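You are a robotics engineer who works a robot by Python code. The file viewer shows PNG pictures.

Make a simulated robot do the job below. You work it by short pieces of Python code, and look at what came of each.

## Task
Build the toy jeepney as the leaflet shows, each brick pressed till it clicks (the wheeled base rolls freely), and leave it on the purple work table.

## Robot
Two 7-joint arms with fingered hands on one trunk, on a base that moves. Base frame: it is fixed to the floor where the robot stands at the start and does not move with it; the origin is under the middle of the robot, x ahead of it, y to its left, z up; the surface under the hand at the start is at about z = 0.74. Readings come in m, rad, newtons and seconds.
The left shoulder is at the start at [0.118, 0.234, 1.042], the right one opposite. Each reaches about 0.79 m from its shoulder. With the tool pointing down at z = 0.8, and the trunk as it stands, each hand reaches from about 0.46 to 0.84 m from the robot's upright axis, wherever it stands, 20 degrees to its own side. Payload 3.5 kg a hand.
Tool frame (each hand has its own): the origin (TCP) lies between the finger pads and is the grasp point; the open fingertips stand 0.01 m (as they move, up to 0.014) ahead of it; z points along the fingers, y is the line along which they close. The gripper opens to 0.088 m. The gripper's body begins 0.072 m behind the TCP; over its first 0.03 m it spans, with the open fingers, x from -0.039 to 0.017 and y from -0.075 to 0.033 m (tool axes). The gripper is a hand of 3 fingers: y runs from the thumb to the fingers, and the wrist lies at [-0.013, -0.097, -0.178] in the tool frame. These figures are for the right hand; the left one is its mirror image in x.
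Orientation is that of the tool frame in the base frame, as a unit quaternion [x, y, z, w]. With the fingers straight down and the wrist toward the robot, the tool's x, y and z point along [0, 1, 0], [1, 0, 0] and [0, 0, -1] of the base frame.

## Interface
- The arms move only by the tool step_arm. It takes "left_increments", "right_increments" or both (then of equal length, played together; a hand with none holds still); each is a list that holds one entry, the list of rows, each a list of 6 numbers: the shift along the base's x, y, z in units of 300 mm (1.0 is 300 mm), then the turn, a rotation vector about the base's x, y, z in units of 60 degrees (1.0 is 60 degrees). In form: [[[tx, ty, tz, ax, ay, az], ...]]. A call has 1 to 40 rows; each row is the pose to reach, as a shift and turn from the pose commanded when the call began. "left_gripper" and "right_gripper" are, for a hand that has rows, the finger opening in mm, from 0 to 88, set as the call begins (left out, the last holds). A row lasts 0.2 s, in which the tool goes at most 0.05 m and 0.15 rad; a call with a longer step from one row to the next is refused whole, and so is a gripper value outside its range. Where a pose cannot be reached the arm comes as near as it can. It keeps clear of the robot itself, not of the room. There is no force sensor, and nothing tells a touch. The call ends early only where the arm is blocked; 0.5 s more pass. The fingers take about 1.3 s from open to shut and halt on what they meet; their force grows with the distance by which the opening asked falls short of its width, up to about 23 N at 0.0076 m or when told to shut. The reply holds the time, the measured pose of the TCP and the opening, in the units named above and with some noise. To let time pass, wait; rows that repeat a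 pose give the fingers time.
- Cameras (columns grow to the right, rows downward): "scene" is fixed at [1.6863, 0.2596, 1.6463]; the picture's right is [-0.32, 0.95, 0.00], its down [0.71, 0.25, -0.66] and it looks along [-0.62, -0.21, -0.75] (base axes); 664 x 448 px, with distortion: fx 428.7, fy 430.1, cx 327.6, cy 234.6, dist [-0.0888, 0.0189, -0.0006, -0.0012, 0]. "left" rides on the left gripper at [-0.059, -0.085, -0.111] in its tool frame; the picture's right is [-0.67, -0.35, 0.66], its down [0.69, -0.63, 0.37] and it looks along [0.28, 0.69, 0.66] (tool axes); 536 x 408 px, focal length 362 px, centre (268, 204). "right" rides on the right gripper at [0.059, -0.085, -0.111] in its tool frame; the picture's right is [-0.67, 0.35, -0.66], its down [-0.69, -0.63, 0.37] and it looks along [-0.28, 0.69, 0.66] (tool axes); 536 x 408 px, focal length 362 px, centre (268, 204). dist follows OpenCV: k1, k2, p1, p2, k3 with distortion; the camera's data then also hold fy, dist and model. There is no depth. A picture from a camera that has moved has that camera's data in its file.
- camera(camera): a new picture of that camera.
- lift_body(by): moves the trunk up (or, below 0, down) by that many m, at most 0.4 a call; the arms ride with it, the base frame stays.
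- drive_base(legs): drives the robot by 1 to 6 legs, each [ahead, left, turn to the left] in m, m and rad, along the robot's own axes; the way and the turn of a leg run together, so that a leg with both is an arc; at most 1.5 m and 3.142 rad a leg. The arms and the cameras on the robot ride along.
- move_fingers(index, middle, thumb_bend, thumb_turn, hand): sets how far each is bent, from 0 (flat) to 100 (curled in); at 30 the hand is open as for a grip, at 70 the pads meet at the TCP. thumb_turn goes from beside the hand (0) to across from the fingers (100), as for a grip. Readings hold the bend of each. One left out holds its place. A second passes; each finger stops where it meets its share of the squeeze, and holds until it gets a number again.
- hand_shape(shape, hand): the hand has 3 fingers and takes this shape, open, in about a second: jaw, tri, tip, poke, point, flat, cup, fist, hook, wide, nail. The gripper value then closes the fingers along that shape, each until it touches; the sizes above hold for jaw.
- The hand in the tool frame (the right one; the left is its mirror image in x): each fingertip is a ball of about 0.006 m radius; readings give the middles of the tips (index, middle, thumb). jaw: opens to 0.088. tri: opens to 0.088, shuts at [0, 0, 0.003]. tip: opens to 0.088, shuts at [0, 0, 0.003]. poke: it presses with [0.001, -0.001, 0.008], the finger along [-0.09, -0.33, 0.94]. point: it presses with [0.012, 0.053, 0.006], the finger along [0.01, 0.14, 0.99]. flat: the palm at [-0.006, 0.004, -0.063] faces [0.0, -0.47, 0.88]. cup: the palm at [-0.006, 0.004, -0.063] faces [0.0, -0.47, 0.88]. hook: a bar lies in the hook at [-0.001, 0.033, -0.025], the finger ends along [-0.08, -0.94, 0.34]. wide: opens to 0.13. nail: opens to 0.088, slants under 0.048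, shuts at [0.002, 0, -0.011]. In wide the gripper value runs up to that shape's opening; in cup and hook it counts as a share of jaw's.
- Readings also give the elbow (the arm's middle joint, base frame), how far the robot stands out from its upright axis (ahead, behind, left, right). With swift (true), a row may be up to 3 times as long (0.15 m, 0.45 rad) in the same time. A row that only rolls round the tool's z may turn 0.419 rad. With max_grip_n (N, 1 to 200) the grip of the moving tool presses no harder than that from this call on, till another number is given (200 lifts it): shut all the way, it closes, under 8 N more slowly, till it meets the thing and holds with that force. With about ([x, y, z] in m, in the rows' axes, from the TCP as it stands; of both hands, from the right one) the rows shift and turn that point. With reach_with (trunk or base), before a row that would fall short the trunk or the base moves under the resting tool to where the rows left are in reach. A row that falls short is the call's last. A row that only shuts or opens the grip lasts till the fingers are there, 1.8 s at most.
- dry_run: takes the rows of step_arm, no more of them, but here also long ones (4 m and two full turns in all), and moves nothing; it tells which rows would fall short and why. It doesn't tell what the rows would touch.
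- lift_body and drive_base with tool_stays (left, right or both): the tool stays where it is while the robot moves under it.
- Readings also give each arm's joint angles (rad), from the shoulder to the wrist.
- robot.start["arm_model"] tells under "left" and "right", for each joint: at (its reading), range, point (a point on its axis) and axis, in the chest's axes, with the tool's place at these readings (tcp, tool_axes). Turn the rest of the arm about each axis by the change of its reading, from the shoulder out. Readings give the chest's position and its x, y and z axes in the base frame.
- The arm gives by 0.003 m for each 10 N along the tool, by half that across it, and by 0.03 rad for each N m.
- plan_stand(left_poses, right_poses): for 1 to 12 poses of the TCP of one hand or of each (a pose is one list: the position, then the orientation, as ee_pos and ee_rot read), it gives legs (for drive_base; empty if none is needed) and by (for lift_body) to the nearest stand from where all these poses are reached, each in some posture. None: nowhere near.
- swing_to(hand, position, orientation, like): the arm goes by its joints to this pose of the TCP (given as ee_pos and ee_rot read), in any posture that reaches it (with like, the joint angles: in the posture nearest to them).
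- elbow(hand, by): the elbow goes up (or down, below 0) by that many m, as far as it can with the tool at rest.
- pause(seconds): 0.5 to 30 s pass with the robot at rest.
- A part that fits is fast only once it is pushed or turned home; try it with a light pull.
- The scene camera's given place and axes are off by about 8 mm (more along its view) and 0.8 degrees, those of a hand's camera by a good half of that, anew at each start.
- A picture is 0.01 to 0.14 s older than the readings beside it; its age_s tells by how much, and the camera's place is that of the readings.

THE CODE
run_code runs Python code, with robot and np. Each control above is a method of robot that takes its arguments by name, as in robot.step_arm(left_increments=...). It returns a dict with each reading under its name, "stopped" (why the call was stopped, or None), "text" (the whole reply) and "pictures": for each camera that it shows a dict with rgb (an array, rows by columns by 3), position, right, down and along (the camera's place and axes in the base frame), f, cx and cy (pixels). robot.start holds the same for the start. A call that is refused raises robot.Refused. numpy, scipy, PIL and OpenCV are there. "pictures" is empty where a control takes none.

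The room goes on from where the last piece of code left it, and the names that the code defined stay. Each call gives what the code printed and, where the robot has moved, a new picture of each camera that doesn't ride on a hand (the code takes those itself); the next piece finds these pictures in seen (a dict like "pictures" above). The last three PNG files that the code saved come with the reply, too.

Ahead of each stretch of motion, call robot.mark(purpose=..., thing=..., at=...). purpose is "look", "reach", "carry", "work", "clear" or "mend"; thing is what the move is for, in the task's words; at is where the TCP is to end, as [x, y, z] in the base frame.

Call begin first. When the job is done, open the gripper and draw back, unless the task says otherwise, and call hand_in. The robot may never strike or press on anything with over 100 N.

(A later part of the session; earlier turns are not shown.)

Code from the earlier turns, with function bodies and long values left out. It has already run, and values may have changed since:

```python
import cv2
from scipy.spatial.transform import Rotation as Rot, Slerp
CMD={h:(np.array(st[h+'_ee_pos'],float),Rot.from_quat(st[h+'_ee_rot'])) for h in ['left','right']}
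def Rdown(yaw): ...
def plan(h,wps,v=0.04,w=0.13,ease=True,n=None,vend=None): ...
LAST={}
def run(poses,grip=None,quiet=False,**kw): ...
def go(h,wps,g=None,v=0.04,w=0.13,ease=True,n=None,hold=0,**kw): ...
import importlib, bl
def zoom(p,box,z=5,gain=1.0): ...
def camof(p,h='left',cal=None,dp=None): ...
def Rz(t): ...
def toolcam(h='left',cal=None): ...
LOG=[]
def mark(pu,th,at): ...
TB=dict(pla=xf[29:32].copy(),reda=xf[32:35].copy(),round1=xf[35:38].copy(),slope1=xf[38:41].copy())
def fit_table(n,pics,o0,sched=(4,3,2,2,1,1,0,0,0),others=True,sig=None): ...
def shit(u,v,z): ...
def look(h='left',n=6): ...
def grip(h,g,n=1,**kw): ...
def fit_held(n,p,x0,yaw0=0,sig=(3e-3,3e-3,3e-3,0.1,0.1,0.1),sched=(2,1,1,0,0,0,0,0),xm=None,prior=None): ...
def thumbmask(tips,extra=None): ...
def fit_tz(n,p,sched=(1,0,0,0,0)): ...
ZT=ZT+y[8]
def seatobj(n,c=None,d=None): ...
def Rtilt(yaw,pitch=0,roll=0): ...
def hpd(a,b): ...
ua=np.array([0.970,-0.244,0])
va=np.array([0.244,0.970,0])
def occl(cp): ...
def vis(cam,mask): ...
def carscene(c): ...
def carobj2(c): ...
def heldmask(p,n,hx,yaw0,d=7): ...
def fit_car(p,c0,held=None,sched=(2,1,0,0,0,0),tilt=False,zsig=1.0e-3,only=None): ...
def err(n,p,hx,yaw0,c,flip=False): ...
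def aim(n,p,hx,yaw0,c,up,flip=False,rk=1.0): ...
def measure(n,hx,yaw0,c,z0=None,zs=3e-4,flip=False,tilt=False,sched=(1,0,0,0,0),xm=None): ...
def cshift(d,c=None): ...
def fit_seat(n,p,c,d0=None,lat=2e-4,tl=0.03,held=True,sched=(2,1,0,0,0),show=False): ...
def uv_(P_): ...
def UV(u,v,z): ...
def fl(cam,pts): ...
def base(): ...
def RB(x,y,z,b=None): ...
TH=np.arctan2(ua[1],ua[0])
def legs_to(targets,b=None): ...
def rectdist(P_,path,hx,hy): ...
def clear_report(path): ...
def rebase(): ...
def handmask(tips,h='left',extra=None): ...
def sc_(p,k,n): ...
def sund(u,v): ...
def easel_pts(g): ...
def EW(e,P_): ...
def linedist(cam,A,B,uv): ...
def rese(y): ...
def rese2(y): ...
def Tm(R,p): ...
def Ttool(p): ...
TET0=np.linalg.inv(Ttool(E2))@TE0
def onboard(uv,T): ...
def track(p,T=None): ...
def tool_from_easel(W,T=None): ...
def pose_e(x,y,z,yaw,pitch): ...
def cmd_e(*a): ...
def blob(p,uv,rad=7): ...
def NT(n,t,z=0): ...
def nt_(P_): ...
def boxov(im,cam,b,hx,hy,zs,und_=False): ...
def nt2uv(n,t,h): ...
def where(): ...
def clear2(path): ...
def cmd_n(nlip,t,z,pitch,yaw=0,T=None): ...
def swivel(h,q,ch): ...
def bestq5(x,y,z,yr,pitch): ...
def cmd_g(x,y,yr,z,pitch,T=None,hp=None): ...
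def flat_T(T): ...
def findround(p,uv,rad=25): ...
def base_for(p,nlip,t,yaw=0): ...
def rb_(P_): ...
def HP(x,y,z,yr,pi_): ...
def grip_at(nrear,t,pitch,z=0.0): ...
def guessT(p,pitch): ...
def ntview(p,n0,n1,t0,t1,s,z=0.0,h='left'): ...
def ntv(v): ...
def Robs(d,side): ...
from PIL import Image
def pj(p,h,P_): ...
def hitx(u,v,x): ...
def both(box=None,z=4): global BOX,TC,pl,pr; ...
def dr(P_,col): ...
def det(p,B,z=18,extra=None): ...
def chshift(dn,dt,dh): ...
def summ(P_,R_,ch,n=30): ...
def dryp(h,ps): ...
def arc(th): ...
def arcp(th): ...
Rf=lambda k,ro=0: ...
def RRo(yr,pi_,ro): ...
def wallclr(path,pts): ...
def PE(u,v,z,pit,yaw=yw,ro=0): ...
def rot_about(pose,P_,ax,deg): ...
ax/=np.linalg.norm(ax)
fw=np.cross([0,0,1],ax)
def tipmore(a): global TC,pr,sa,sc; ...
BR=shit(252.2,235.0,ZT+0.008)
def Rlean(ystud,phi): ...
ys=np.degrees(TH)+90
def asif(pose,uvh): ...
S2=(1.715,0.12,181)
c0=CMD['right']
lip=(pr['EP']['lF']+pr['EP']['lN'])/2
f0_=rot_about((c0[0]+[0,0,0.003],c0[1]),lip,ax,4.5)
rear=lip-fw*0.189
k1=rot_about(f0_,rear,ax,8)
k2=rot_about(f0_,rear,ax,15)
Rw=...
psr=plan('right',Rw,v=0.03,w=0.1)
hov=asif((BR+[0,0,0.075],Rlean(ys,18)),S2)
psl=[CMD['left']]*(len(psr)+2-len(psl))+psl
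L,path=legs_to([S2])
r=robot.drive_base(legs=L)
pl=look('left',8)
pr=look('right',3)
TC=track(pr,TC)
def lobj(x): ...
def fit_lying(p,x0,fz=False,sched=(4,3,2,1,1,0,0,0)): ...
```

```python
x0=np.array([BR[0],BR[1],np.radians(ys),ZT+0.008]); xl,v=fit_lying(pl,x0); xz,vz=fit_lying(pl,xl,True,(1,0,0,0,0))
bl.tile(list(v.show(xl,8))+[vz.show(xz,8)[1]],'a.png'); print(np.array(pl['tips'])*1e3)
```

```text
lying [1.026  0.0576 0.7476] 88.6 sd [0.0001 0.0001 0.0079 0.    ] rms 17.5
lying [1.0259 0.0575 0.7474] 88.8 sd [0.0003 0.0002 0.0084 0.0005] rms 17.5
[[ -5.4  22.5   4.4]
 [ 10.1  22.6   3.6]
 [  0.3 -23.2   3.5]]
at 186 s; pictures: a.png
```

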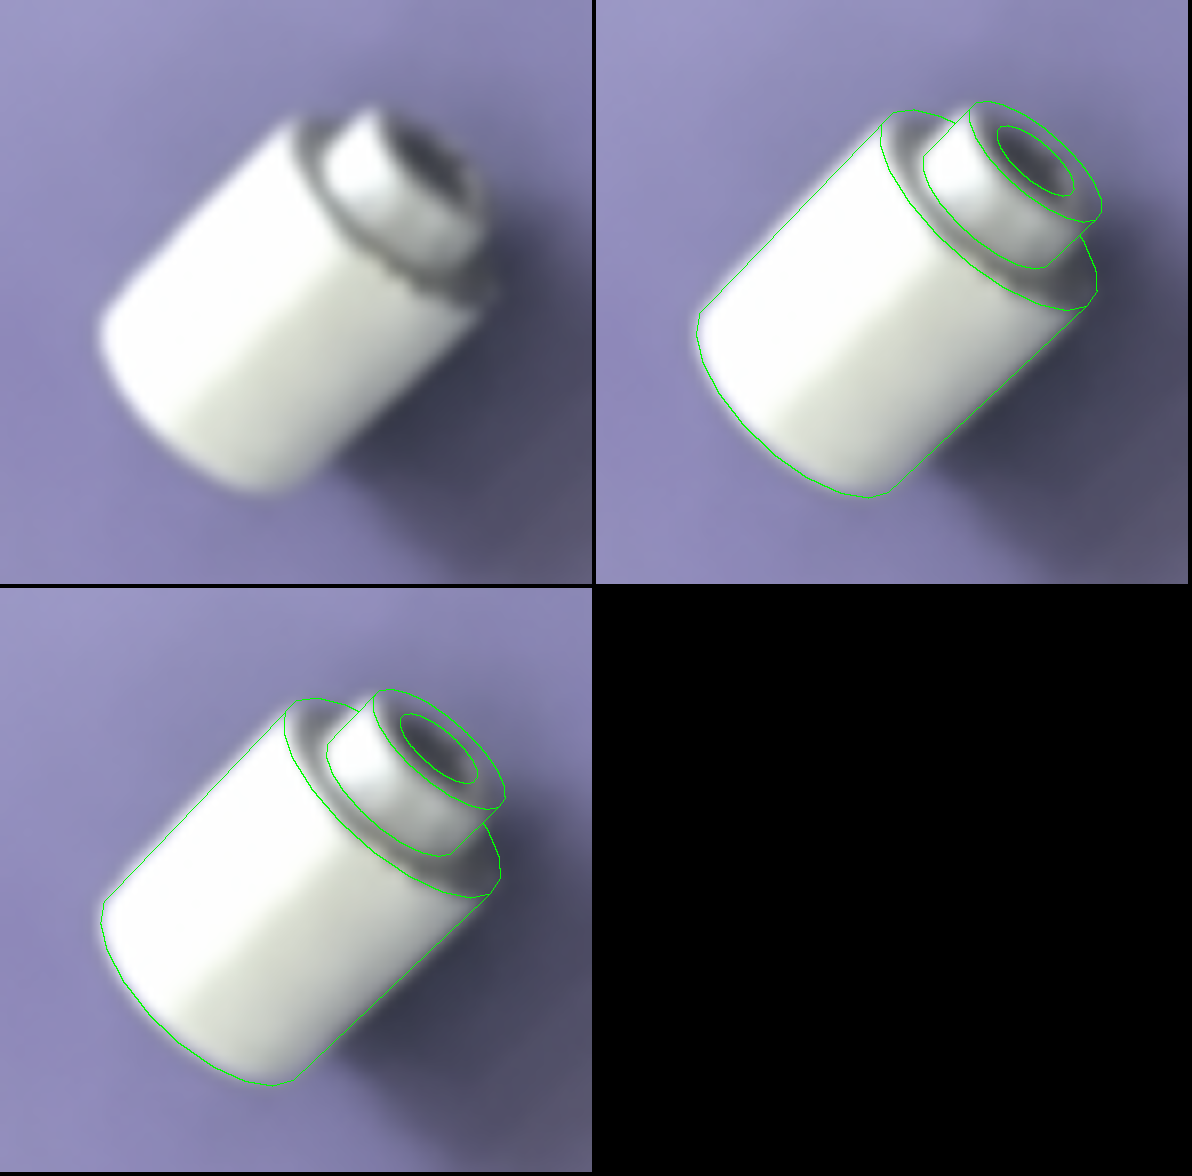

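```python
def lyg(x,up=0.0123,phi=22):
    s=np.array([np.cos(x[2]),np.sin(x[2]),0]); return np.array([x[0],x[1],ZT+up])+s*0.0042,Rlean(np.degrees(x[2]),phi)
tg,Rg=lyg(xl,0.0155); mark('mend','fallen white round brick',tg)
r=go('left',[(tg+[0,0,0.025],Rg),(tg,Rg)],v=0.025)
pl=look('left',8); xl2,v=fit_lying(pl,xl,False,(2,1,0,0,0)); xz,vz=fit_lying(pl,xl2,True,(1,0,0,0,0))
print('tcp - want',((pl['pos']-lyg(xz)[0]-[0,0,xz[3]-ZT-0.008])@np.c_[ua,va,[0,0,1]]*1e3).round(1),((pl['pos']-lyg(xl2)[0])@np.c_[ua,va,[0,0,1]]*1e3).round(1))
bl.tile([pl['rgb']]+[vz.show(xz,6)[1]],'a.png')
```

```text
left at [ 1.0097 -0.1868  0.7564] err mm [-0.3  3.5  1.3] deg [ 0.04  0.03 -0.03] w 0.0321 rows 4 t 186.9
true [ 1.0101 -0.1884  0.756 ] yaw 164.57 off mm [0.17 1.91 0.9 ] deg [0.07 0.01 0.12]
lying [1.0255 0.0582 0.7476] 90.1 sd [0.0001 0.0001 0.0129 0.    ] rms 18.1
lying [1.0242 0.0569 0.7464] 89.4 sd [0.0006 0.0004 0.0116 0.0005] rms 17.6
tcp - want [1.6 2.6 5.3] [0.4 1.3 4.1]
at 187 s; pictures: scene, a.png
```

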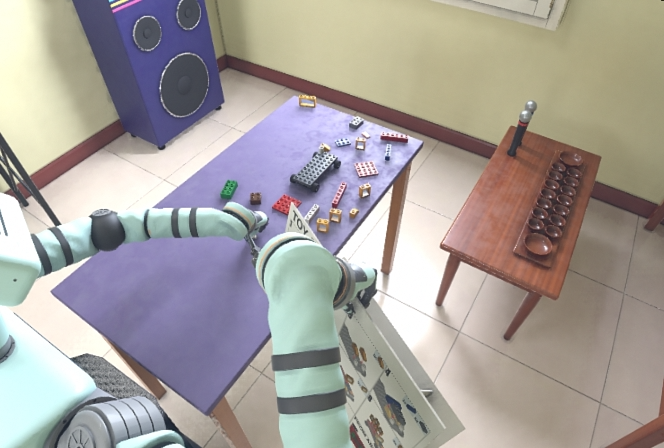

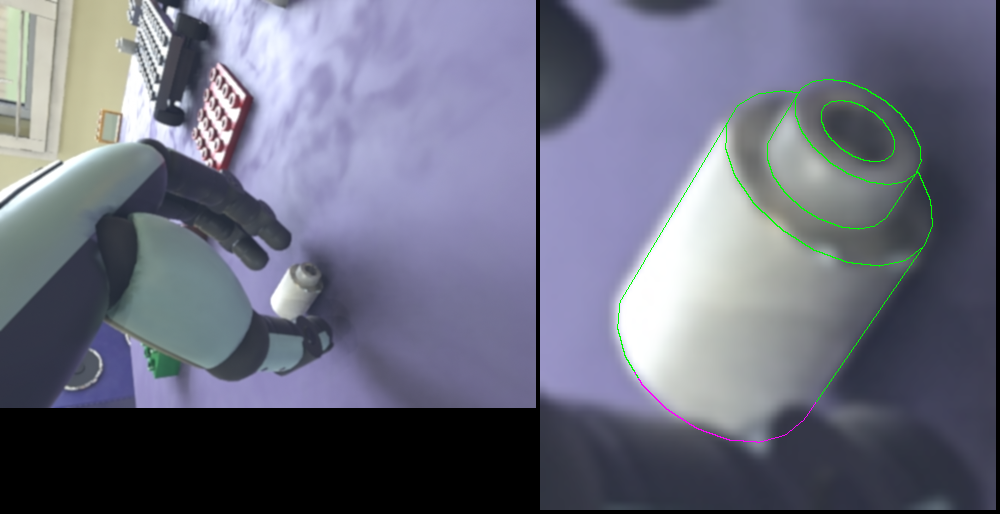

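```python
tg=CMD['left'][0]-ua*0.0007-va*0.0016+[0,0,-0.0044]; mark('mend','fallen white round brick',tg)
r=go('left',[(tg,None)],n=1,quiet=True); r=grip('left',10,max_grip_n=5)
pl=look('left',8); xl3,v=fit_lying(pl,xl2,False,(2,1,0,0,0)); print('tcp - want',((pl['pos']-lyg(xl3)[0])@np.c_[ua,va,[0,0,1]]*1e3).round(1))
bl.tile([pl['rgb'],zoom(pl,(230,210,350,330),5)],'a.png')
```

```text
w 0.0174 tips [[-4.5, 13.0, 2.7], [9.9, 13.7, 1.4], [0.1, -12.2, 2.2]] t 188.8
true [ 1.0086 -0.1906  0.7517] yaw 164.60 off mm [-0.31  1.14  0.95] deg [ 0.07 -0.07  0.14]
lying [1.0258 0.0578 0.7476] 94.6 sd [0.0004 0.0003 0.0417 0.    ] rms 18.3
tcp - want [-0.6 -0.7 -0.2]
at 189 s; pictures: scene, a.png
```

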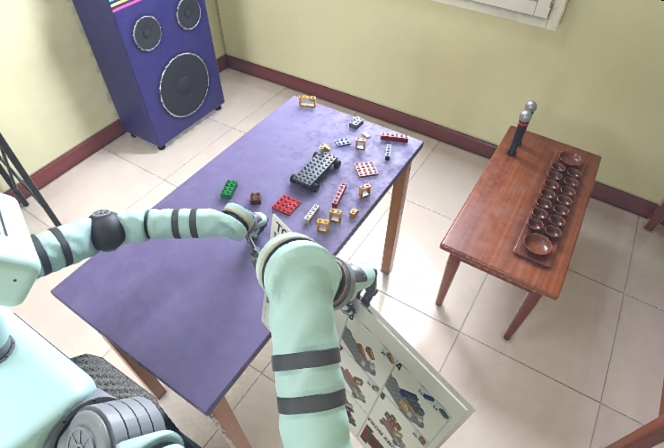

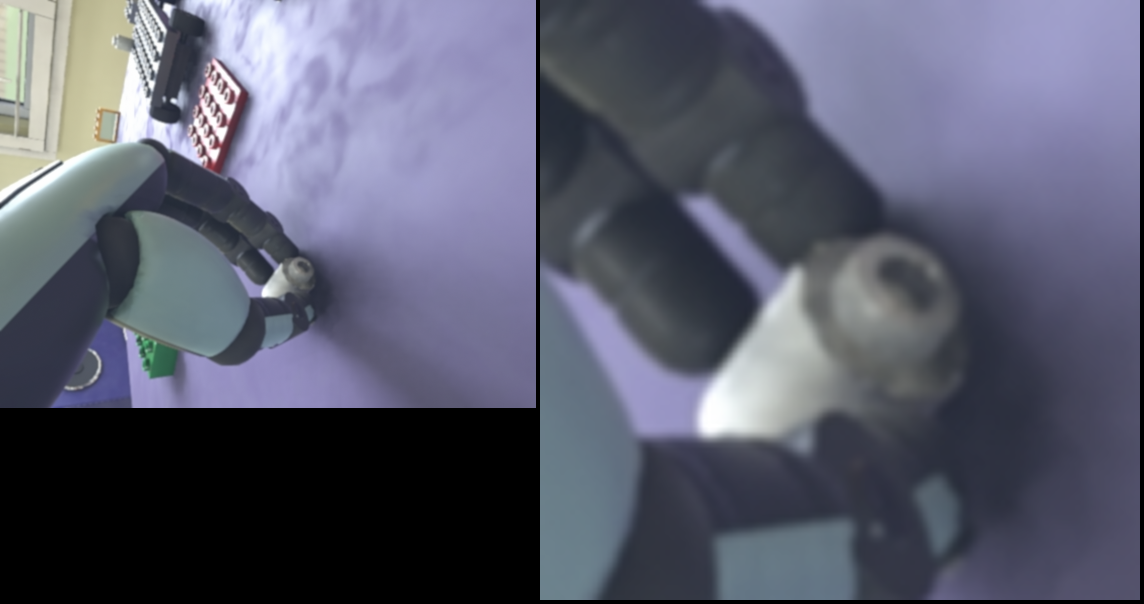

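```python
pr=look('right',3); T1=track(pr,TC); T1=track(pr,T1); print({k:rb_(v).tolist() for k,v in pr['EP'].items()}); print(LAST['r']['right_fingertips'],LAST['r']['right_grip_width'])
print('grip in stand coords',np.linalg.inv(T1)[:3,3],np.linalg.inv(TC)[:3,3],np.linalg.inv(TET0)[:3,3])
Image.fromarray(pr['rgb']).save('a.png')
```

```text
true [1.3503 0.1878 1.1002] yaw 149.29 off mm [-0.57  0.97 -0.04] deg [-0.1   0.05  0.04]
slip mm [-1.6 -2.5  1.2] deg [-2.9  2.5  1.1] med px 0.03 | yaw,pitch,roll [57.8 18.   0.7] z {'bF': 0.8229, 'bN': 0.8277, 'lF': 0.8812, 'lN': 0.886}
slip mm [-1.6 -2.5  1.2] deg [-2.9  2.5  1.1] med px 0.03 | yaw,pitch,roll [57.8 18.   0.7] z {'bF': 0.8229, 'bN': 0.8277, 'lF': 0.8812, 'lN': 0.886}
{'bF': [0.3211, -0.5885, 0.8229], 'bN': [0.4616, -0.1932, 0.8277], 'lF': [0.4902, -0.6493, 0.8812], 'lN': [0.6307, -0.254, 0.886], 'tF': [0.379, -0.6126, 1.12], 'tN': [0.5195, -0.2174, 1.1248]}
[[0.0036, 0.0023, 0.0028], [-0.0092, 0.0032, 0.0034], [-0.002, -0.0063, 0.0013]] 0.0
grip in stand coords [-0.0015  0.1389  0.2459] [-0.0001  0.1384  0.2464] [0.0002 0.1362 0.2456]
at 189 s; pictures: a.png
```

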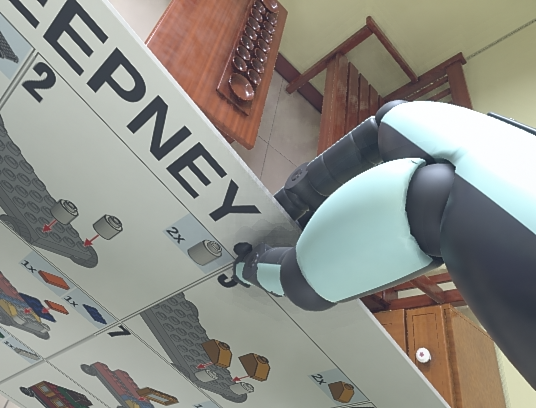

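```python
o=lobj(np.r_[xl3[:2],xl2[2],xl3[3]]); Pb=pl['R'].inv().apply(o[2]-pl['pos']); Rb=pl['R'].as_matrix().T@o[3]; print(Pb*1e3,Rb[:,2])
ysd=np.degrees(xl2[2]); Rp=Rlean(ysd,-60); UP=UV(1.075,0.07,ZT)
tips=np.array(pl['tips']); low=min((Rp.apply(tips)[:,2]-0.006).min(),Rp.apply(Pb)[2]-0.008*np.sin(np.radians(8))); print('lowest',low,Rp.apply(tips)[:,2],Rp.apply(Pb))
fin=UP-Rp.apply(Pb); fin[2]=ZT-low+0.0005; c=CMD['left'][0]
Lw=[(c+[0,0,0.012],None),(c*0.5+fin*0.5+[0,0,0.028],Rlean(ysd,-22)),(fin+[0,0,0.022],Rlean(ysd,-52)),(fin+[0,0,0.007]-pl['off'],Rp)]
ps=plan('left',Lw,v=0.02,w=0.14); print(len(ps),dryp('left',ps))
mark('mend','fallen white round brick',fin); r=run({'left':ps})
pl=look('left',8); print(r['left_grip_width'],np.array(r['left_fingertips'])*1e3)
def fit_inhand(p,P0,R0,sig=(2e-3,2e-3,2e-3,.15,.15,.15)):
    v=bl.View(p['rgb'],lambda x:(toolcam('left'),[('round1','round',P0+x[:3],R0@cv2.Rodrigues(np.array(x[3:6],float))[0])]),thumbmask(p['tips']),1.1)
    x,sd=bl.solve([v],np.zeros(6),[2e-4]*3+[0.012,0.012,0],(np.zeros(6),np.array(sig)),(2,1,1,0,0,0)); print('in hand shift',(x[:3]*1e3).round(2),np.degrees(x[3:]).round(1),'rms',round(v.rms,1)); return x,v
xh,v=fit_inhand(pl,Pb,Rb); print('bottom',uv_(pl['pos']+pl['R'].apply(Pb+xh[:3])),'axis',pl['R'].apply((Rb@cv2.Rodrigues(xh[3:])[0])[:,2])@np.c_[ua,va,[0,0,1]],'tip lows',pl['pos'][2]+pl['R'].apply(np.array(pl['tips']))[:,2]-0.006-ZT)
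bl.tile([pl['rgb'],v.show(xh,6)[1]],'a.png')
```

```text
[10.6027 -1.2391  8.6337] [-0.9275  0.0237 -0.3732]
lowest -0.015273651497465943 [ 0.0025 -0.0093 -0.0012] [ 0.0017  0.0018 -0.0135]
13 every row is in reach
left at [ 1.0564 -0.1965  0.7609] err mm [-2.   0.8 -0.5] deg [-0.36  0.09  0.  ] w 0.0139 rows 13 t 192.7
true [ 1.0587 -0.1959  0.7612] yaw 165.93 off mm [ 0.32  1.46 -0.19] deg [-0.21 -0.04 -0.03]
0.0139 [[ -5.3  11.6   3.3]
 [  9.6  12.7   1.5]
 [  0.1 -12.2   2.2]]
in hand shift [-0.28  1.55 -0.6 ] [ 0.2 -3.1  0. ] rms 18.0
bottom [1.0745 0.0701 0.7483] axis [0.0288 0.1479 0.9886] tip lows [0.0185 0.0066 0.0145]
at 193 s; pictures: scene, a.png
```

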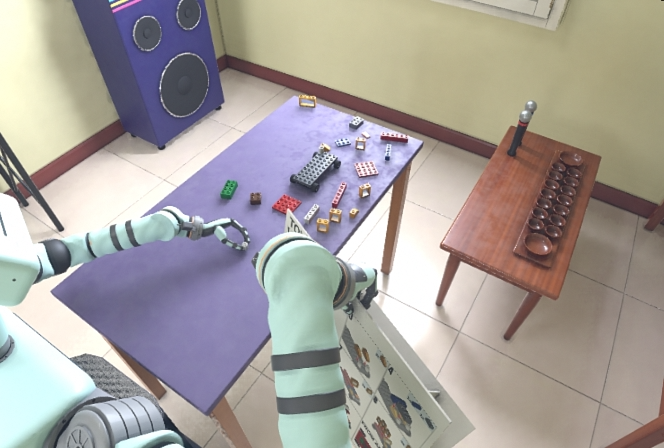

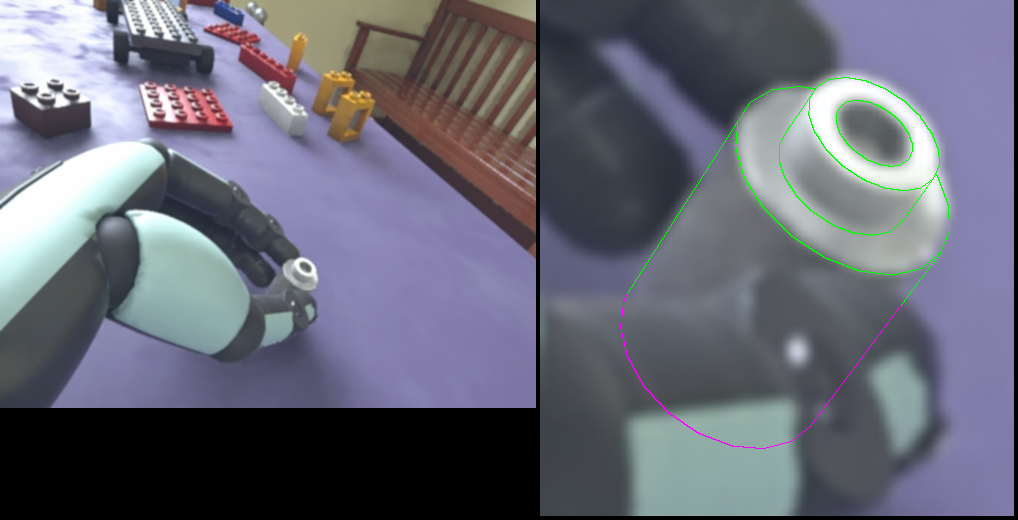

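```python
tg=CMD['left'][0]+[0,0,-0.0065]; mark('mend','fallen white round brick',tg)
r=go('left',[(tg,None)],n=2,quiet=True); r=grip('left',34,n=2)
pl=look('left',8); b0=pl['pos']+pl['R'].apply(Pb+xh[:3]); TB['round1']=np.array([b0[0],b0[1],0.0])
o,sd,vs=fit_table('round1',[pl],TB['round1'],(3,2,1,0,0,0)); print(uv_(np.r_[o[:2],0]),vs[0].rms); TB['round1']=o
bl.tile([pl['rgb'],vs[0].show(o,6)[1]],'a.png')
```

```text
w 0.0362 tips [[-5.1, 23.1, 3.4], [9.0, 27.0, 3.6], [-0.2, -24.5, 1.8]] t 195.5
true [ 1.0577 -0.1958  0.7551] yaw 165.95 off mm [-0.67  1.53  0.12] deg [-0.1   0.09 -0.01]
[1.0723 0.0717 0.    ] 15.462374022755496
at 195 s; pictures: scene, a.png
```

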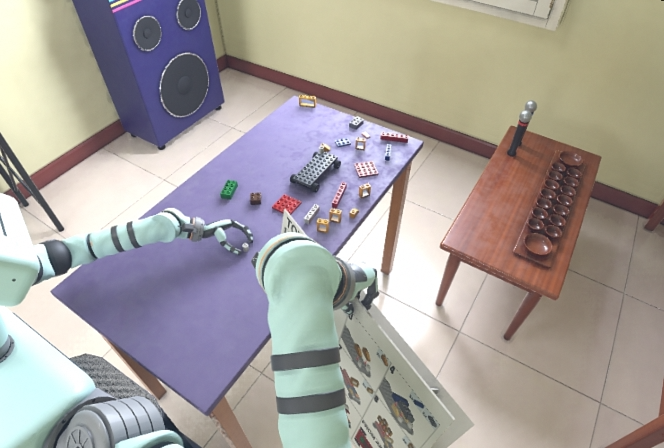

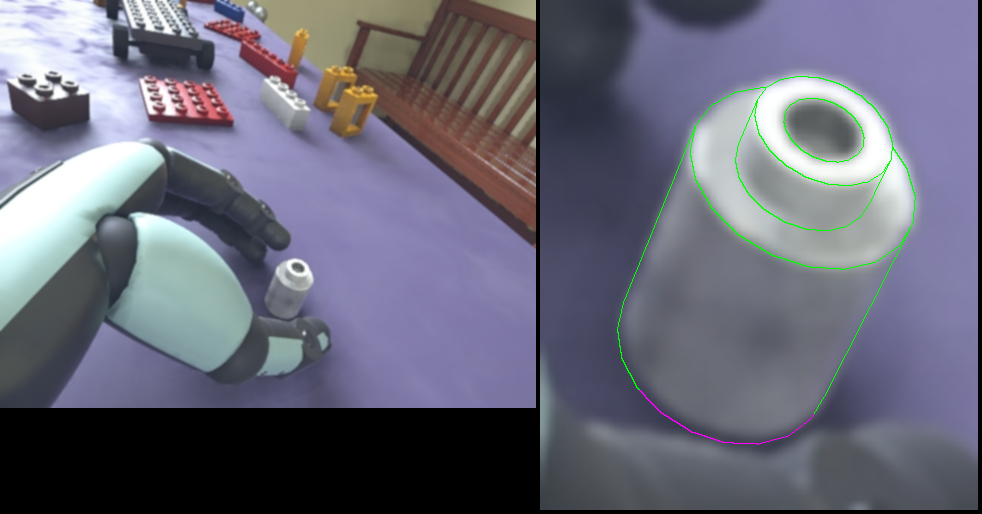

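```python
HR=np.array([0.0018,0,0.0153]); Rv=Rlean(ysd,0); B_=np.r_[TB['round1'][:2],ZT]; tg=B_-Rv.apply(HR); c=CMD['left'][0]
Lw=[(c*0.7+tg*0.3+[0,0,0.004],Rlean(ysd,-46)),(tg+[0,0,0.002]-pl['off'],Rv)]
ps=plan('left',Lw,v=0.02,w=0.145); print(len(ps),dryp('left',ps)); mark('mend','fallen white round brick',tg); r=run({'left':ps})
pl=look('left',8); o,sd,vs=fit_table('round1',[pl],TB['round1'],(2,1,0,0,0)); oz,sdz=fit_tz('round1',pl)
print(uv_(np.r_[o[:2],0]),vs[0].rms,'in tool',pl['R'].inv().apply(np.r_[o[:2],ZT]-pl['pos'])*1e3,pl['R'].inv().apply(np.r_[oz[:2],oz[3]]-pl['pos'])*1e3)
bl.tile([pl['rgb'],vs[0].show(o,6)[1]],'a.png')
```

```text
9 every row is in reach
left at [ 1.0584 -0.1893  0.758 ] err mm [0.2 2.5 1.2] deg [-0.07  0.09  0.08] w 0.0346 rows 9 t 197.8
true [ 1.0589 -0.1904  0.7571] yaw 166.21 off mm [0.7  1.33 0.3 ] deg [-0.1   0.08  0.26]
[1.0731 0.0726 0.    ] 20.40686228021813 in tool [ 1.0191  0.5443 17.4848] [ 2.8014  2.9135 20.8142]
at 198 s; pictures: scene, a.png
```

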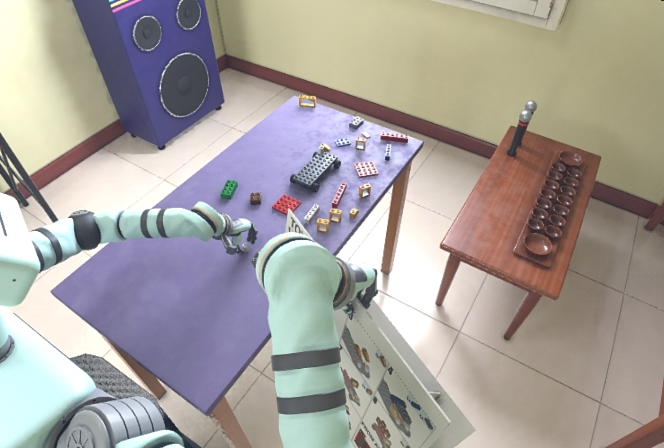

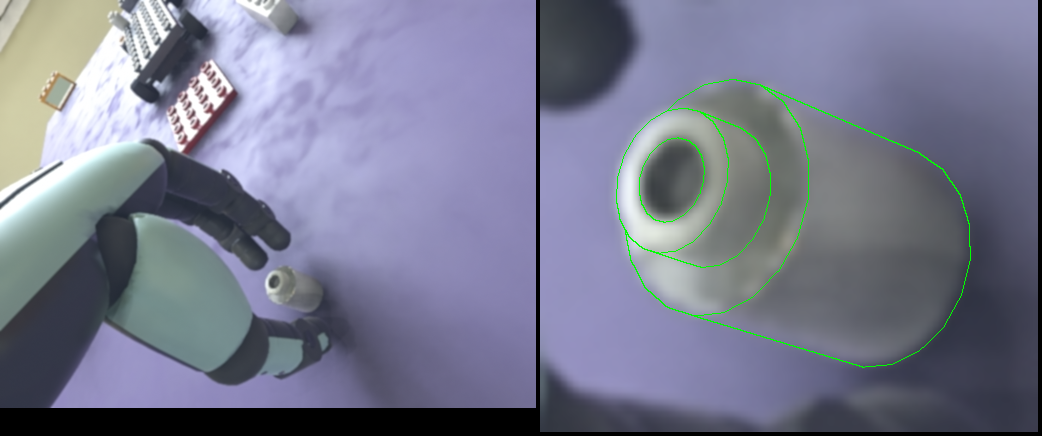

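```python
tg=CMD['left'][0]+pl['R'].apply([-0.0007,0.0005,0.0023]); mark('mend','fallen white round brick',tg)
r=go('left',[(tg,None)],n=1,quiet=True); r=grip('left',10,n=2,max_grip_n=5)
pl=look('left',8); z0=pl['pos'][2]-ZT
hx,v=fit_held('round1',pl,[0.0018,0,z0,0,0,0],sig=(3e-3,3e-3,3e-4,.1,.1,.1)); print(z0)
bl.tile([pl['rgb'],v.show(hx,6)[1]],'a.png')
```

```text
w 0.0096 tips [[-5.9, 7.8, 2.9], [9.0, 11.8, 3.9], [-0.1, -10.8, 2.4]] t 200.0
true [ 1.0579 -0.188   0.7548] yaw 166.19 off mm [-0.03  3.01  0.28] deg [-0.03  0.1   0.24]
held round1 [ 1.89 -0.57 15.18] deg [ 1.7 -0.2  0. ] sd [0.6  0.87 0.29] [2.3 1.8 0. ] rms 32.9
0.015164228727960083
at 200 s; pictures: scene, a.png
```

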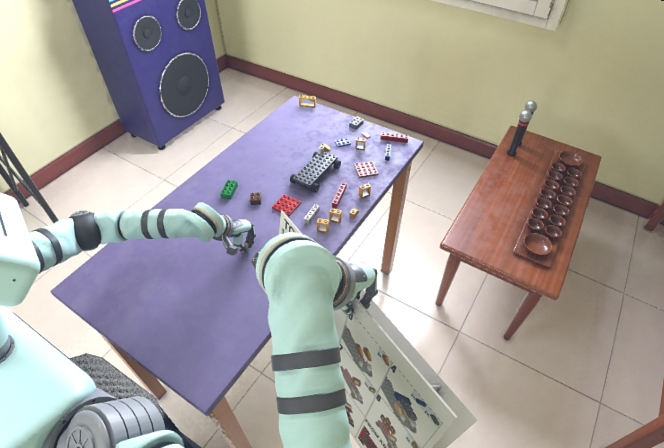

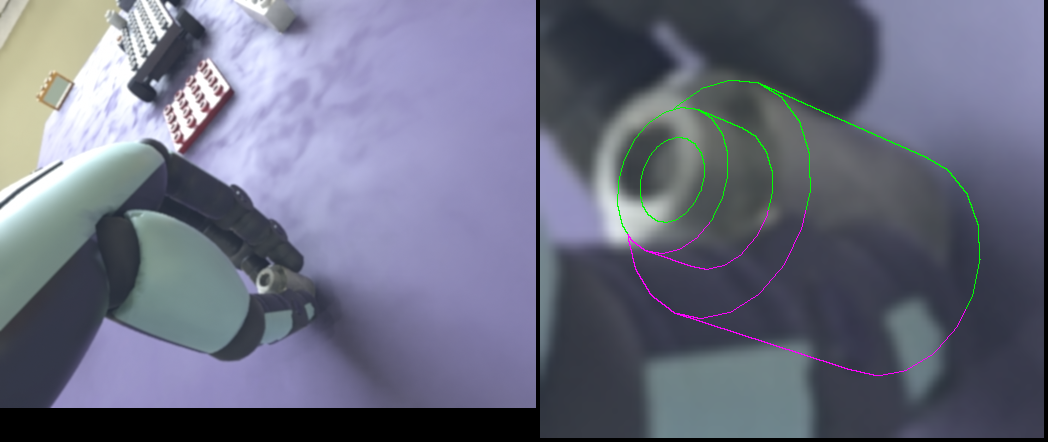

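```python
hx,v=fit_held('round1',pl,[0.003,0.001,z0,0,0,0],sig=(3e-3,3e-3,3e-4,.1,.1,.1),sched=(4,3,2,2,1,1,0,0,0,0))
ims=[*v.show(hx,6)]
for i,p in enumerate(LOG[:23]):
    if p['h']=='left': print(i,p['pos'].round(4),(np.array(p['tips'])*1e3).round(1).tolist(),None if 'hx' not in p else (np.array(p['hx'][:3])*1e3).round(1))
old=[p for p in LOG[:23] if 'hx' in p]
ims+=[zoom(p,(235,235,335,325),5) for p in old[:2]+[pl]]
bl.tile(ims,'a.png',1520)
```

```text
held round1 [ 3.08  0.95 15.27] deg [ 4.3 -0.5  0. ] sd [0.35 0.41 0.28] [1.  0.8 0. ] rms 21.4
0 [ 0.6946 -0.0044  0.8144] [[-5.3, 28.1, 2.7], [9.4, 28.7, 2.1], [-0.3, -27.9, 2.3]] None
1 [ 0.6958 -0.0183  0.7557] [[-5.3, 28.1, 2.7], [9.4, 28.7, 2.1], [-0.3, -27.9, 2.3]] None
2 [0.6892 0.0855 0.8094] [[-5.3, 28.1, 2.7], [9.4, 28.7, 2.1], [-0.3, -27.9, 2.3]] None
3 [0.6899 0.0791 0.7538] [[-5.3, 28.1, 2.7], [9.4, 28.7, 2.1], [-0.3, -27.9, 2.3]] None
4 [0.6899 0.079  0.7541] [[-6.3, 5.7, 4.7], [9.3, 6.4, 3.5], [0.1, -13.4, 2.7]] None
5 [ 0.626  -0.1244  0.8037] [[-4.2, -3.0, 1.2], [11.0, 1.3, 2.0], [2.4, 2.5, 0.2]] None
6 [ 0.6192 -0.0594  0.8315] [[-6.4, 28.8, 2.7], [10.1, 28.2, 3.4], [0.2, -28.3, 3.0]] None
7 [0.6749 0.0908 0.7838] [[-6.4, 28.8, 2.7], [10.1, 28.2, 3.4], [0.2, -28.3, 3.0]] None
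8 [0.4984 0.0258 0.8407] [[-6.4, 28.8, 2.7], [10.1, 28.2, 3.4], [0.2, -28.3, 3.0]] None
9 [0.7193 0.3315 1.0297] [[-6.4, 28.8, 2.7], [10.1, 28.2, 3.4], [0.2, -28.3, 3.0]] None
10 [ 0.4042 -0.0066  0.8072] [[-5.1, 26.6, 3.0], [8.5, 25.3, 2.8], [-0.4, -26.3, 2.2]] None
11 [ 0.4061 -0.0049  0.7522] [[-5.1, 26.6, 3.0], [8.5, 25.3, 2.8], [-0.4, -26.3, 2.2]] None
12 [ 0.4065 -0.0048  0.7532] [[-5.2, 11.2, 2.9], [8.5, 10.8, 3.2], [-0.4, -11.4, 1.5]] None
13 [ 0.4069 -0.0041  0.7739] [[-5.2, 11.2, 2.9], [8.5, 10.8, 3.2], [-0.4, -11.4, 1.5]] None
14 [ 0.627  -0.1207  0.7993] [[-4.8, 9.8, 4.7], [9.5, 10.2, 3.6], [-0.4, -11.4, 1.5]] None
15 [ 0.6301 -0.1224  0.7925] [[-5.3, 10.4, 3.2], [9.5, 10.2, 3.6], [0.2, -12.6, 2.5]] [ 2.   1.2 15.8]
16 [ 0.6289 -0.1224  0.7896] [[-5.3, 10.4, 3.2], [8.9, 9.8, 3.2], [-0.2, -12.0, 2.0]] [ 3.2  1.9 16.3]
17 [ 0.6278 -0.1203  0.7855] [[-5.3, 10.4, 3.2], [8.9, 9.8, 3.2], [-0.2, -12.0, 2.0]] [ 2.8  2.1 15.5]
18 [ 0.6276 -0.1224  0.7844] [[-5.3, 9.3, 2.8], [9.1, 9.4, 1.7], [-0.2, -12.0, 2.0]] [ 3.2  1.7 14.9]
19 [ 0.6296 -0.1214  0.79  ] [[-4.8, 10.6, 4.2], [8.9, 10.2, 4.2], [0.0, -13.0, 2.5]] [ 2.3  1.7 16.4]
20 [ 0.6295 -0.1224  0.8215] [[-4.9, 22.5, 3.7], [10.1, 22.6, 3.6], [0.3, -22.7, 2.7]] None
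21 [ 0.5159 -0.1836  0.7803] [[-4.9, 22.5, 3.7], [10.1, 22.6, 3.6], [0.3, -22.7, 2.7]] None
22 [ 0.5036 -0.1805  0.7783] [[-3.2, 23.2, 4.2], [10.1, 22.6, 3.6], [0.3, -22.7, 2.7]] None
at 200 s; pictures: a.png
```

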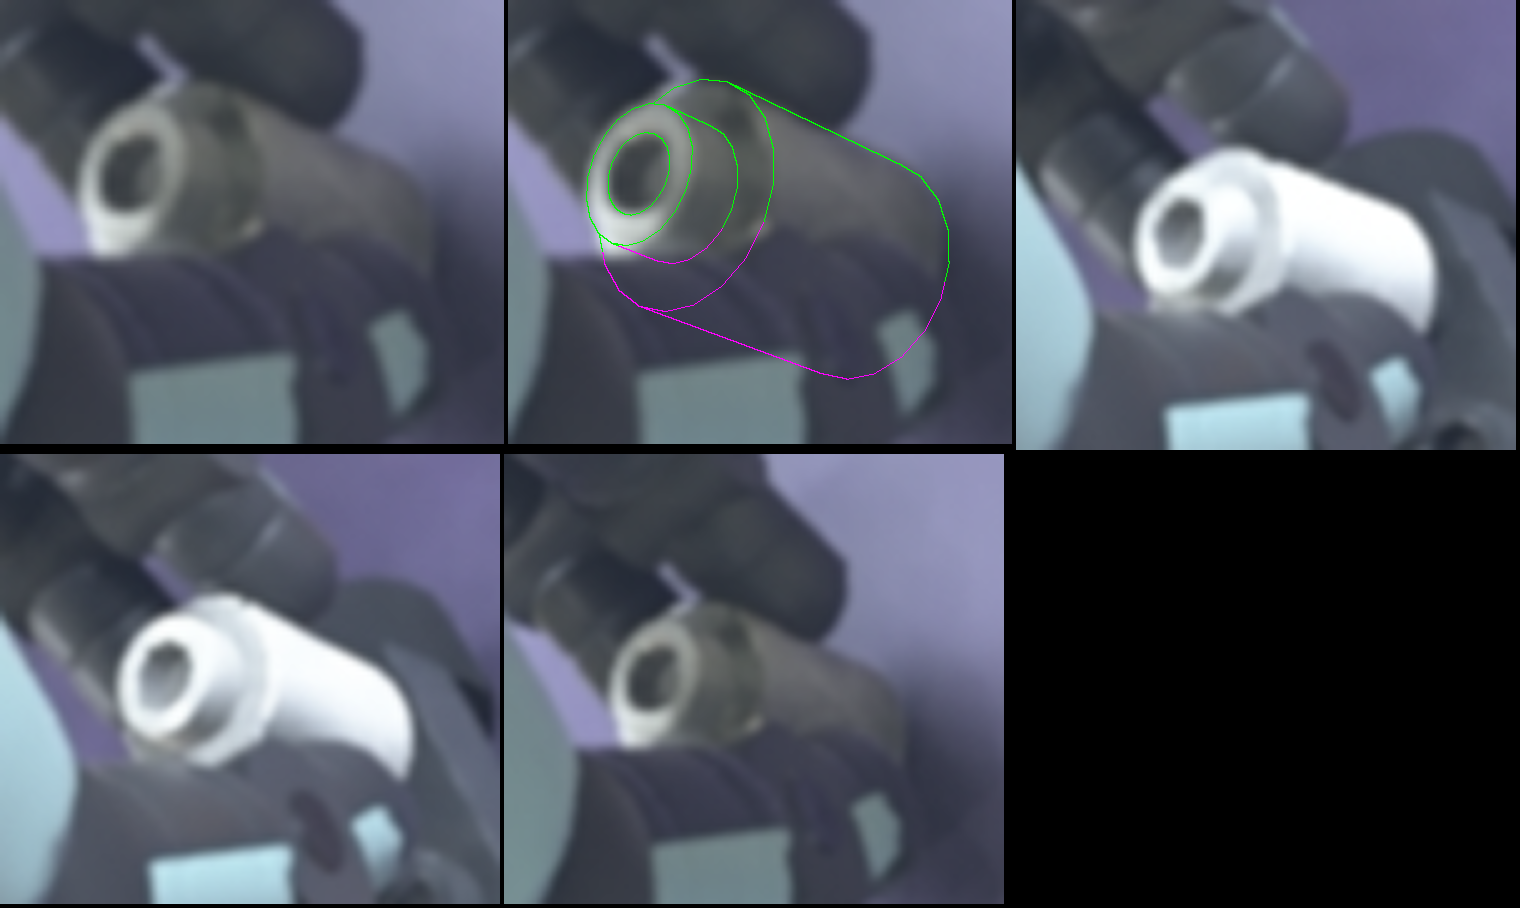

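```python
mark('mend','fallen white round brick',CMD['left'][0]); r=grip('left',24,n=1)
pl=look('left',12); TB['round1']=np.r_[(pl['pos']+pl['R'].apply(hx[:3]))[:2],0]; o,sd,vs=fit_table('round1',[pl],TB['round1'],(2,1,1,0,0,0)); TB['round1']=o; oz,sdz=fit_tz('round1',pl,(1,0,0,0,0,0,0))
print('in tool',pl['R'].inv().apply(np.r_[o[:2],ZT]-pl['pos'])*1e3,pl['R'].inv().apply(np.r_[oz[:2],oz[3]]-pl['pos'])*1e3)
p11=LOG[11]; TB['round2_']=TB['round2']; a,_,_=fit_table('round2',[p11],TB['round2'],(2,1,0,0,0)); az,_=fit_tz('round2',p11,(1,0,0,0,0,0,0)); TB.pop('round2_')
print('round2 before closing',p11['R'].inv().apply(np.r_[a[:2],ZT]-p11['pos'])*1e3,p11['R'].inv().apply(np.r_[az[:2],az[3]]-p11['pos'])*1e3)
for i in (12,13,14): fit_held('round2',LOG[i],[0.002,0.0005,0.0153,0,0,0],sig=(3e-3,3e-3,2e-4,.1,.1,.1),sched=(2,2,1,1,0,0,0,0))
bl.tile([pl['rgb'],vs[0].show(o,6)[1]],'a.png')
```

```text
w 0.0236 tips [[-5.0, 16.7, 3.0], [9.0, 17.4, 3.7], [0.2, -17.7, 1.7]] t 201.3
true [ 1.0579 -0.188   0.7548] yaw 166.19 off mm [-0.02  3.01  0.27] deg [-0.03  0.09  0.24]
in tool [ 3.7148  1.6302 15.159 ] [ 5.9872  4.9054 19.4916]
round2 before closing [ 0.9344 -0.2981 12.6256] [ 2.8423  2.229  15.965 ]
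held round2 [ 1.88  1.88 15.35] deg [ 0.1 -1.1  0. ] sd [0.31 0.43 0.19] [1.1 0.8 0. ] rms 19.1
held round2 [ 1.27  1.21 15.28] deg [ 2.6 -3.1  0. ] sd [0.27 0.38 0.19] [1.  0.7 0. ] rms 18.9
held round2 [ 2.07  0.85 15.4 ] deg [1.4 0.7 0. ] sd [0.11 0.17 0.18] [0.4 0.3 0. ] rms 19.9
at 201 s; pictures: scene, a.png
```

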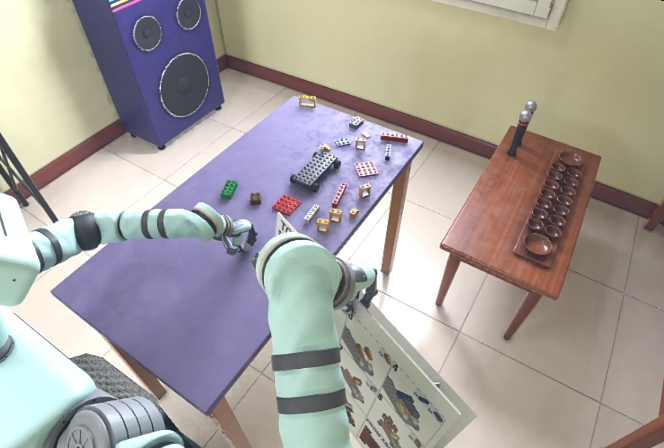

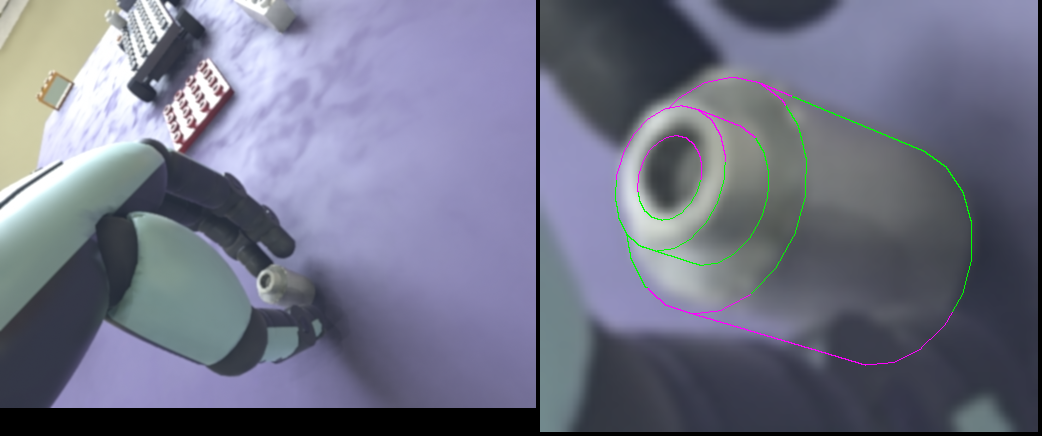

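```python
tg=CMD['left'][0]+pl['R'].apply([0.0023,0.0011,0.0]); mark('mend','fallen white round brick',tg)
r=go('left',[(tg,None)],n=1,quiet=True)
pl=look('left',8); o,sd,vs=fit_table('round1',[pl],TB['round1'],(2,1,1,0,0,0)); TB['round1']=o; it=pl['R'].inv().apply(np.r_[o[:2],ZT]-pl['pos']); print('in tool',it*1e3)
if abs(it[0]-0.0014)<0.0007:
    r=grip('left',10,n=1,max_grip_n=3); pl=look('left',8)
    hx,v=fit_held('round1',pl,[it[0],0.001,it[2],0,0,0],sig=(3e-3,3e-3,2e-4,.1,.1,.1),sched=(2,2,1,1,0,0,0,0)); bl.tile([pl['rgb'],*v.show(hx,6)],'a.png',1600)
```

```text
true [ 1.057  -0.1915  0.7542] yaw 166.15 off mm [ 0.73  1.49 -0.31] deg [0.04 0.01 0.19]
in tool [ 0.6695  1.2309 14.5724]
at 202 s; pictures: scene
```

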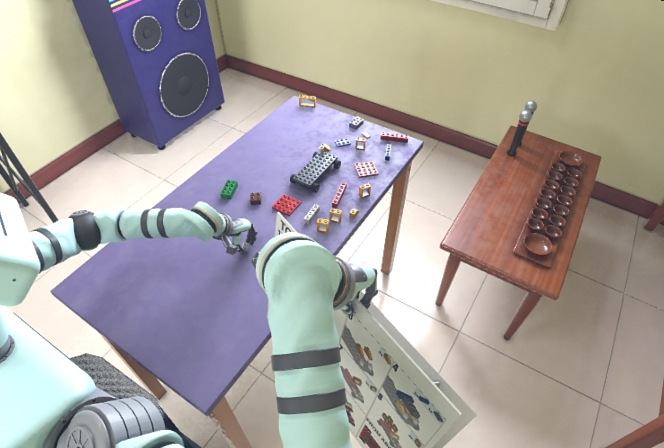

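```python
r=grip('left',10,n=1,max_grip_n=3); pl=look('left',8)
hx,v=fit_held('round1',pl,[0.001,0.001,0.015,0,0,0],sig=(3e-3,3e-3,2e-4,.1,.1,.1),sched=(2,2,1,1,0,0,0,0)); bl.tile([pl['rgb'],*v.show(hx,6)],'a.png',1600)
```

```text
w 0.0135 tips [[-4.7, 11.8, 3.0], [9.6, 11.3, 2.6], [0.4, -11.4, 1.9]] t 202.9
true [ 1.057  -0.1915  0.7542] yaw 166.16 off mm [ 0.73  1.45 -0.3 ] deg [0.03 0.01 0.21]
held round1 [ 1.1   1.53 15.01] deg [0.7 0.7 0. ] sd [0.39 0.43 0.2 ] [1.1 1.  0. ] rms 17.9
at 203 s; pictures: scene, a.png
```

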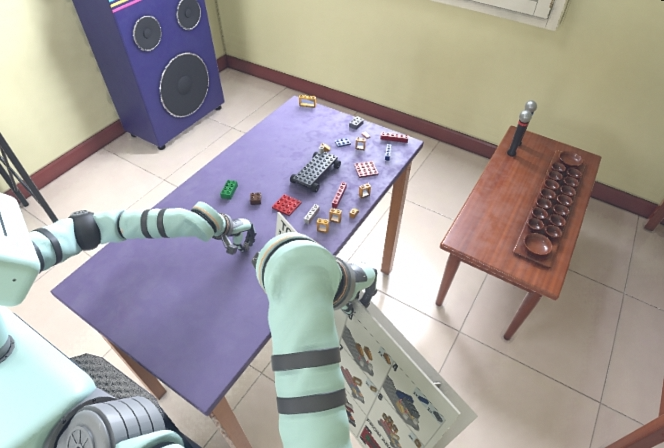

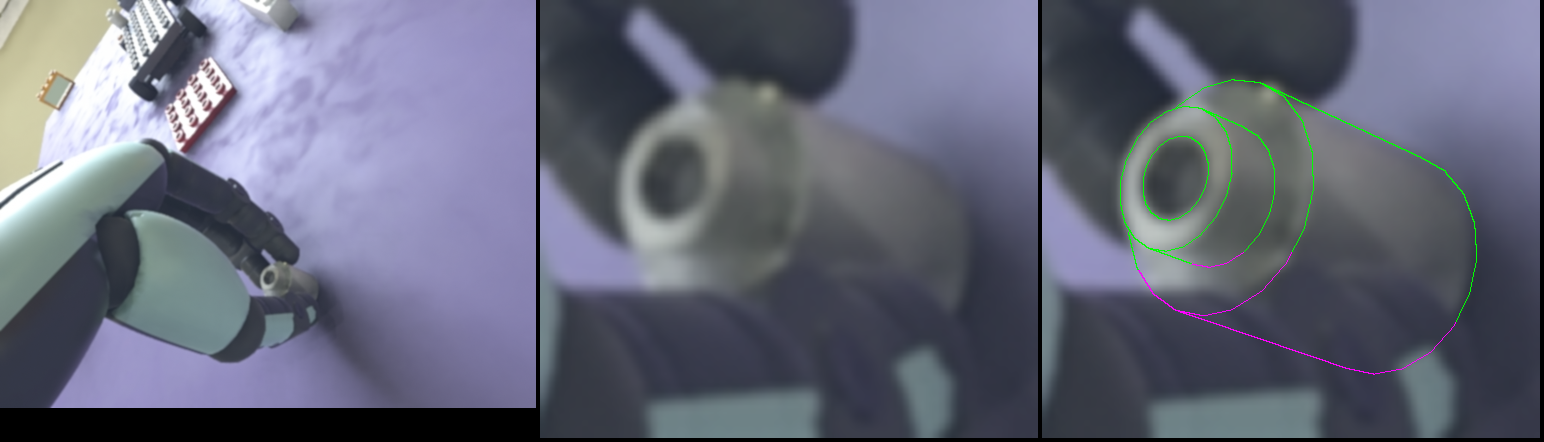

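```python
S3=(0.63,-0.545,88); seat=seatobj('round1')[2]; print(uv_(seat))
Rs=Rdown(np.degrees(TH)+5); hv=(seat+[0,0,0.06]-Rs.apply(hx[:3]),Rs); c=CMD['left'][0]
Lw=[(c+[0,0,0.03],None),asif(hv,S3)]; ps=plan('left',Lw,v=0.03,w=0.145); print(len(ps),dryp('left',ps),rb_(ps[-1][0]))
for S in [S3,(0.63,-0.58,88),(0.66,-0.52,88)]:
    q=ps+[asif((hv[0]-[0,0,z],Rs),S) for z in (0.02,0.045,0.07)]; print(S,dryp('left',q))
L1,path=legs_to([(1.755,-0.28,163),(1.58,-0.57,122),(1.25,-0.58,96)]); clear_report(path)
L2,path2=legs_to([(1.755,-0.28,163),(1.58,-0.57,122),(1.25,-0.58,96),S3]); clear_report(path2)
print([(np.array([u,v])+Rz(h)[:2,:2]@rb_(ps[-1][0])[:2]).round(2).tolist() for u,v,h in path2[::4]])
```

```text
[0.6414 0.0826 0.7715]
12 every row is in reach [0.6264 0.0122 0.8465]
(0.63, -0.545, 88) every row is in reach
(0.63, -0.58, 88) every row is in reach
(0.66, -0.52, 88) every row is in reach
legs 0.026 top edge 0.056 vmin -0.59 umin 1.25
legs 0.026 top edge 0.056 vmin -0.59 umin 0.63
[[1.09, 0.08], [1.13, 0.01], [1.15, -0.07], [1.16, -0.1], [1.19, -0.07], [1.23, -0.05], [1.22, -0.03], [1.19, 0.0], [1.17, 0.04], [1.01, 0.05], [0.8, 0.06]]
at 203 s; pictures: scene
```

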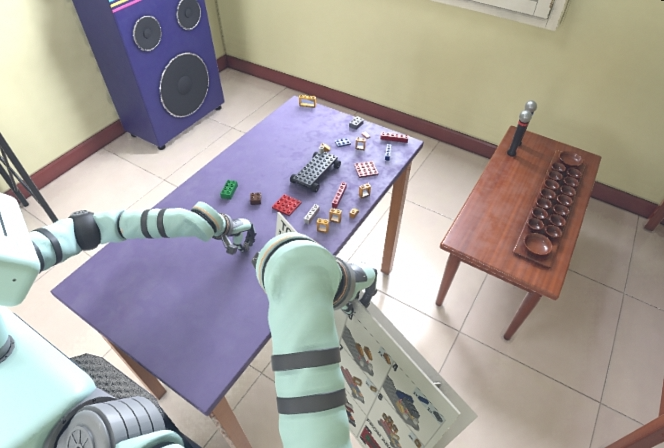

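```python
mark('carry','white round brick',hv[0]); r=run({'left':ps})
pl=look('left',6); h2,v=fit_held('round1',pl,hx,sig=(3e-3,3e-3,2e-4,.1,.1,.1),sched=(2,1,1,0,0,0,0)); print(r['left_grip_width'],np.array(r['left_fingertips'])*1e3)
ims=[*v.show(h2,6)]
if abs(h2[0]-0.0012)<0.001 and v.rms<26:
    L1,path=legs_to([(1.79,-0.28,163),(1.60,-0.61,122),(1.25,-0.61,96)]); clear_report(path)
    r=robot.drive_base(legs=L1); LAST['r']=r; print(r['stopped'],uv_(np.r_[base()[:2],0]),np.degrees(base()[2]-TH),r['clock']); rebase()
    pl=look('left',6); h3,v=fit_held('round1',pl,h2,sig=(3e-3,3e-3,2e-4,.1,.1,.1),sched=(2,1,1,0,0,0,0)); print(r['left_grip_width'],np.array(r['left_fingertips'])*1e3); ims+=[*v.show(h3,6)]
bl.tile(ims+[pl['rgb']],'a.png',1100)
```

```text
left at [ 1.0804 -0.1831  0.8488] err mm [-1.1  3.7  2.3] deg [ 0.11 -0.12 -0.21] w 0.0135 rows 12 t 205.6
true [ 1.0822 -0.1845  0.8482] yaw 84.53 off mm [0.67 2.29 1.7 ] deg [ 0.   -0.2  -0.06]
held round1 [ 1.45  1.27 15.05] deg [2.  0.6 0. ] sd [0.22 0.31 0.19] [0.7 0.5 0. ] rms 24.3
0.0135 [[ -4.7  11.8   3. ]
 [  8.8  11.    3.5]
 [  0.4 -11.4   1.9]]
legs 0.026 top edge 0.056 vmin -0.63 umin 1.25
None [ 1.2537 -0.6087  0.    ] 95.99527185732956 212.6
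left [1.1767 0.0093 0.8465] -1.0
right [ 1.6109 -0.1294  1.1008] 63.8
true [ 1.1432 -0.2779  0.8465] yaw -0.96 off mm [ 0.  0. -0.] deg [0. 0. 0.]
held round1 [ 1.22  0.38 15.07] deg [ 3.  -1.1  0. ] sd [0.34 0.47 0.2 ] [1.3 1.  0. ] rms 29.2
0.0118 [[ -4.6  11.4   3.3]
 [  9.8  11.4   4.6]
 [  0.4 -11.4   1.9]]
at 213 s; pictures: scene, a.png
```

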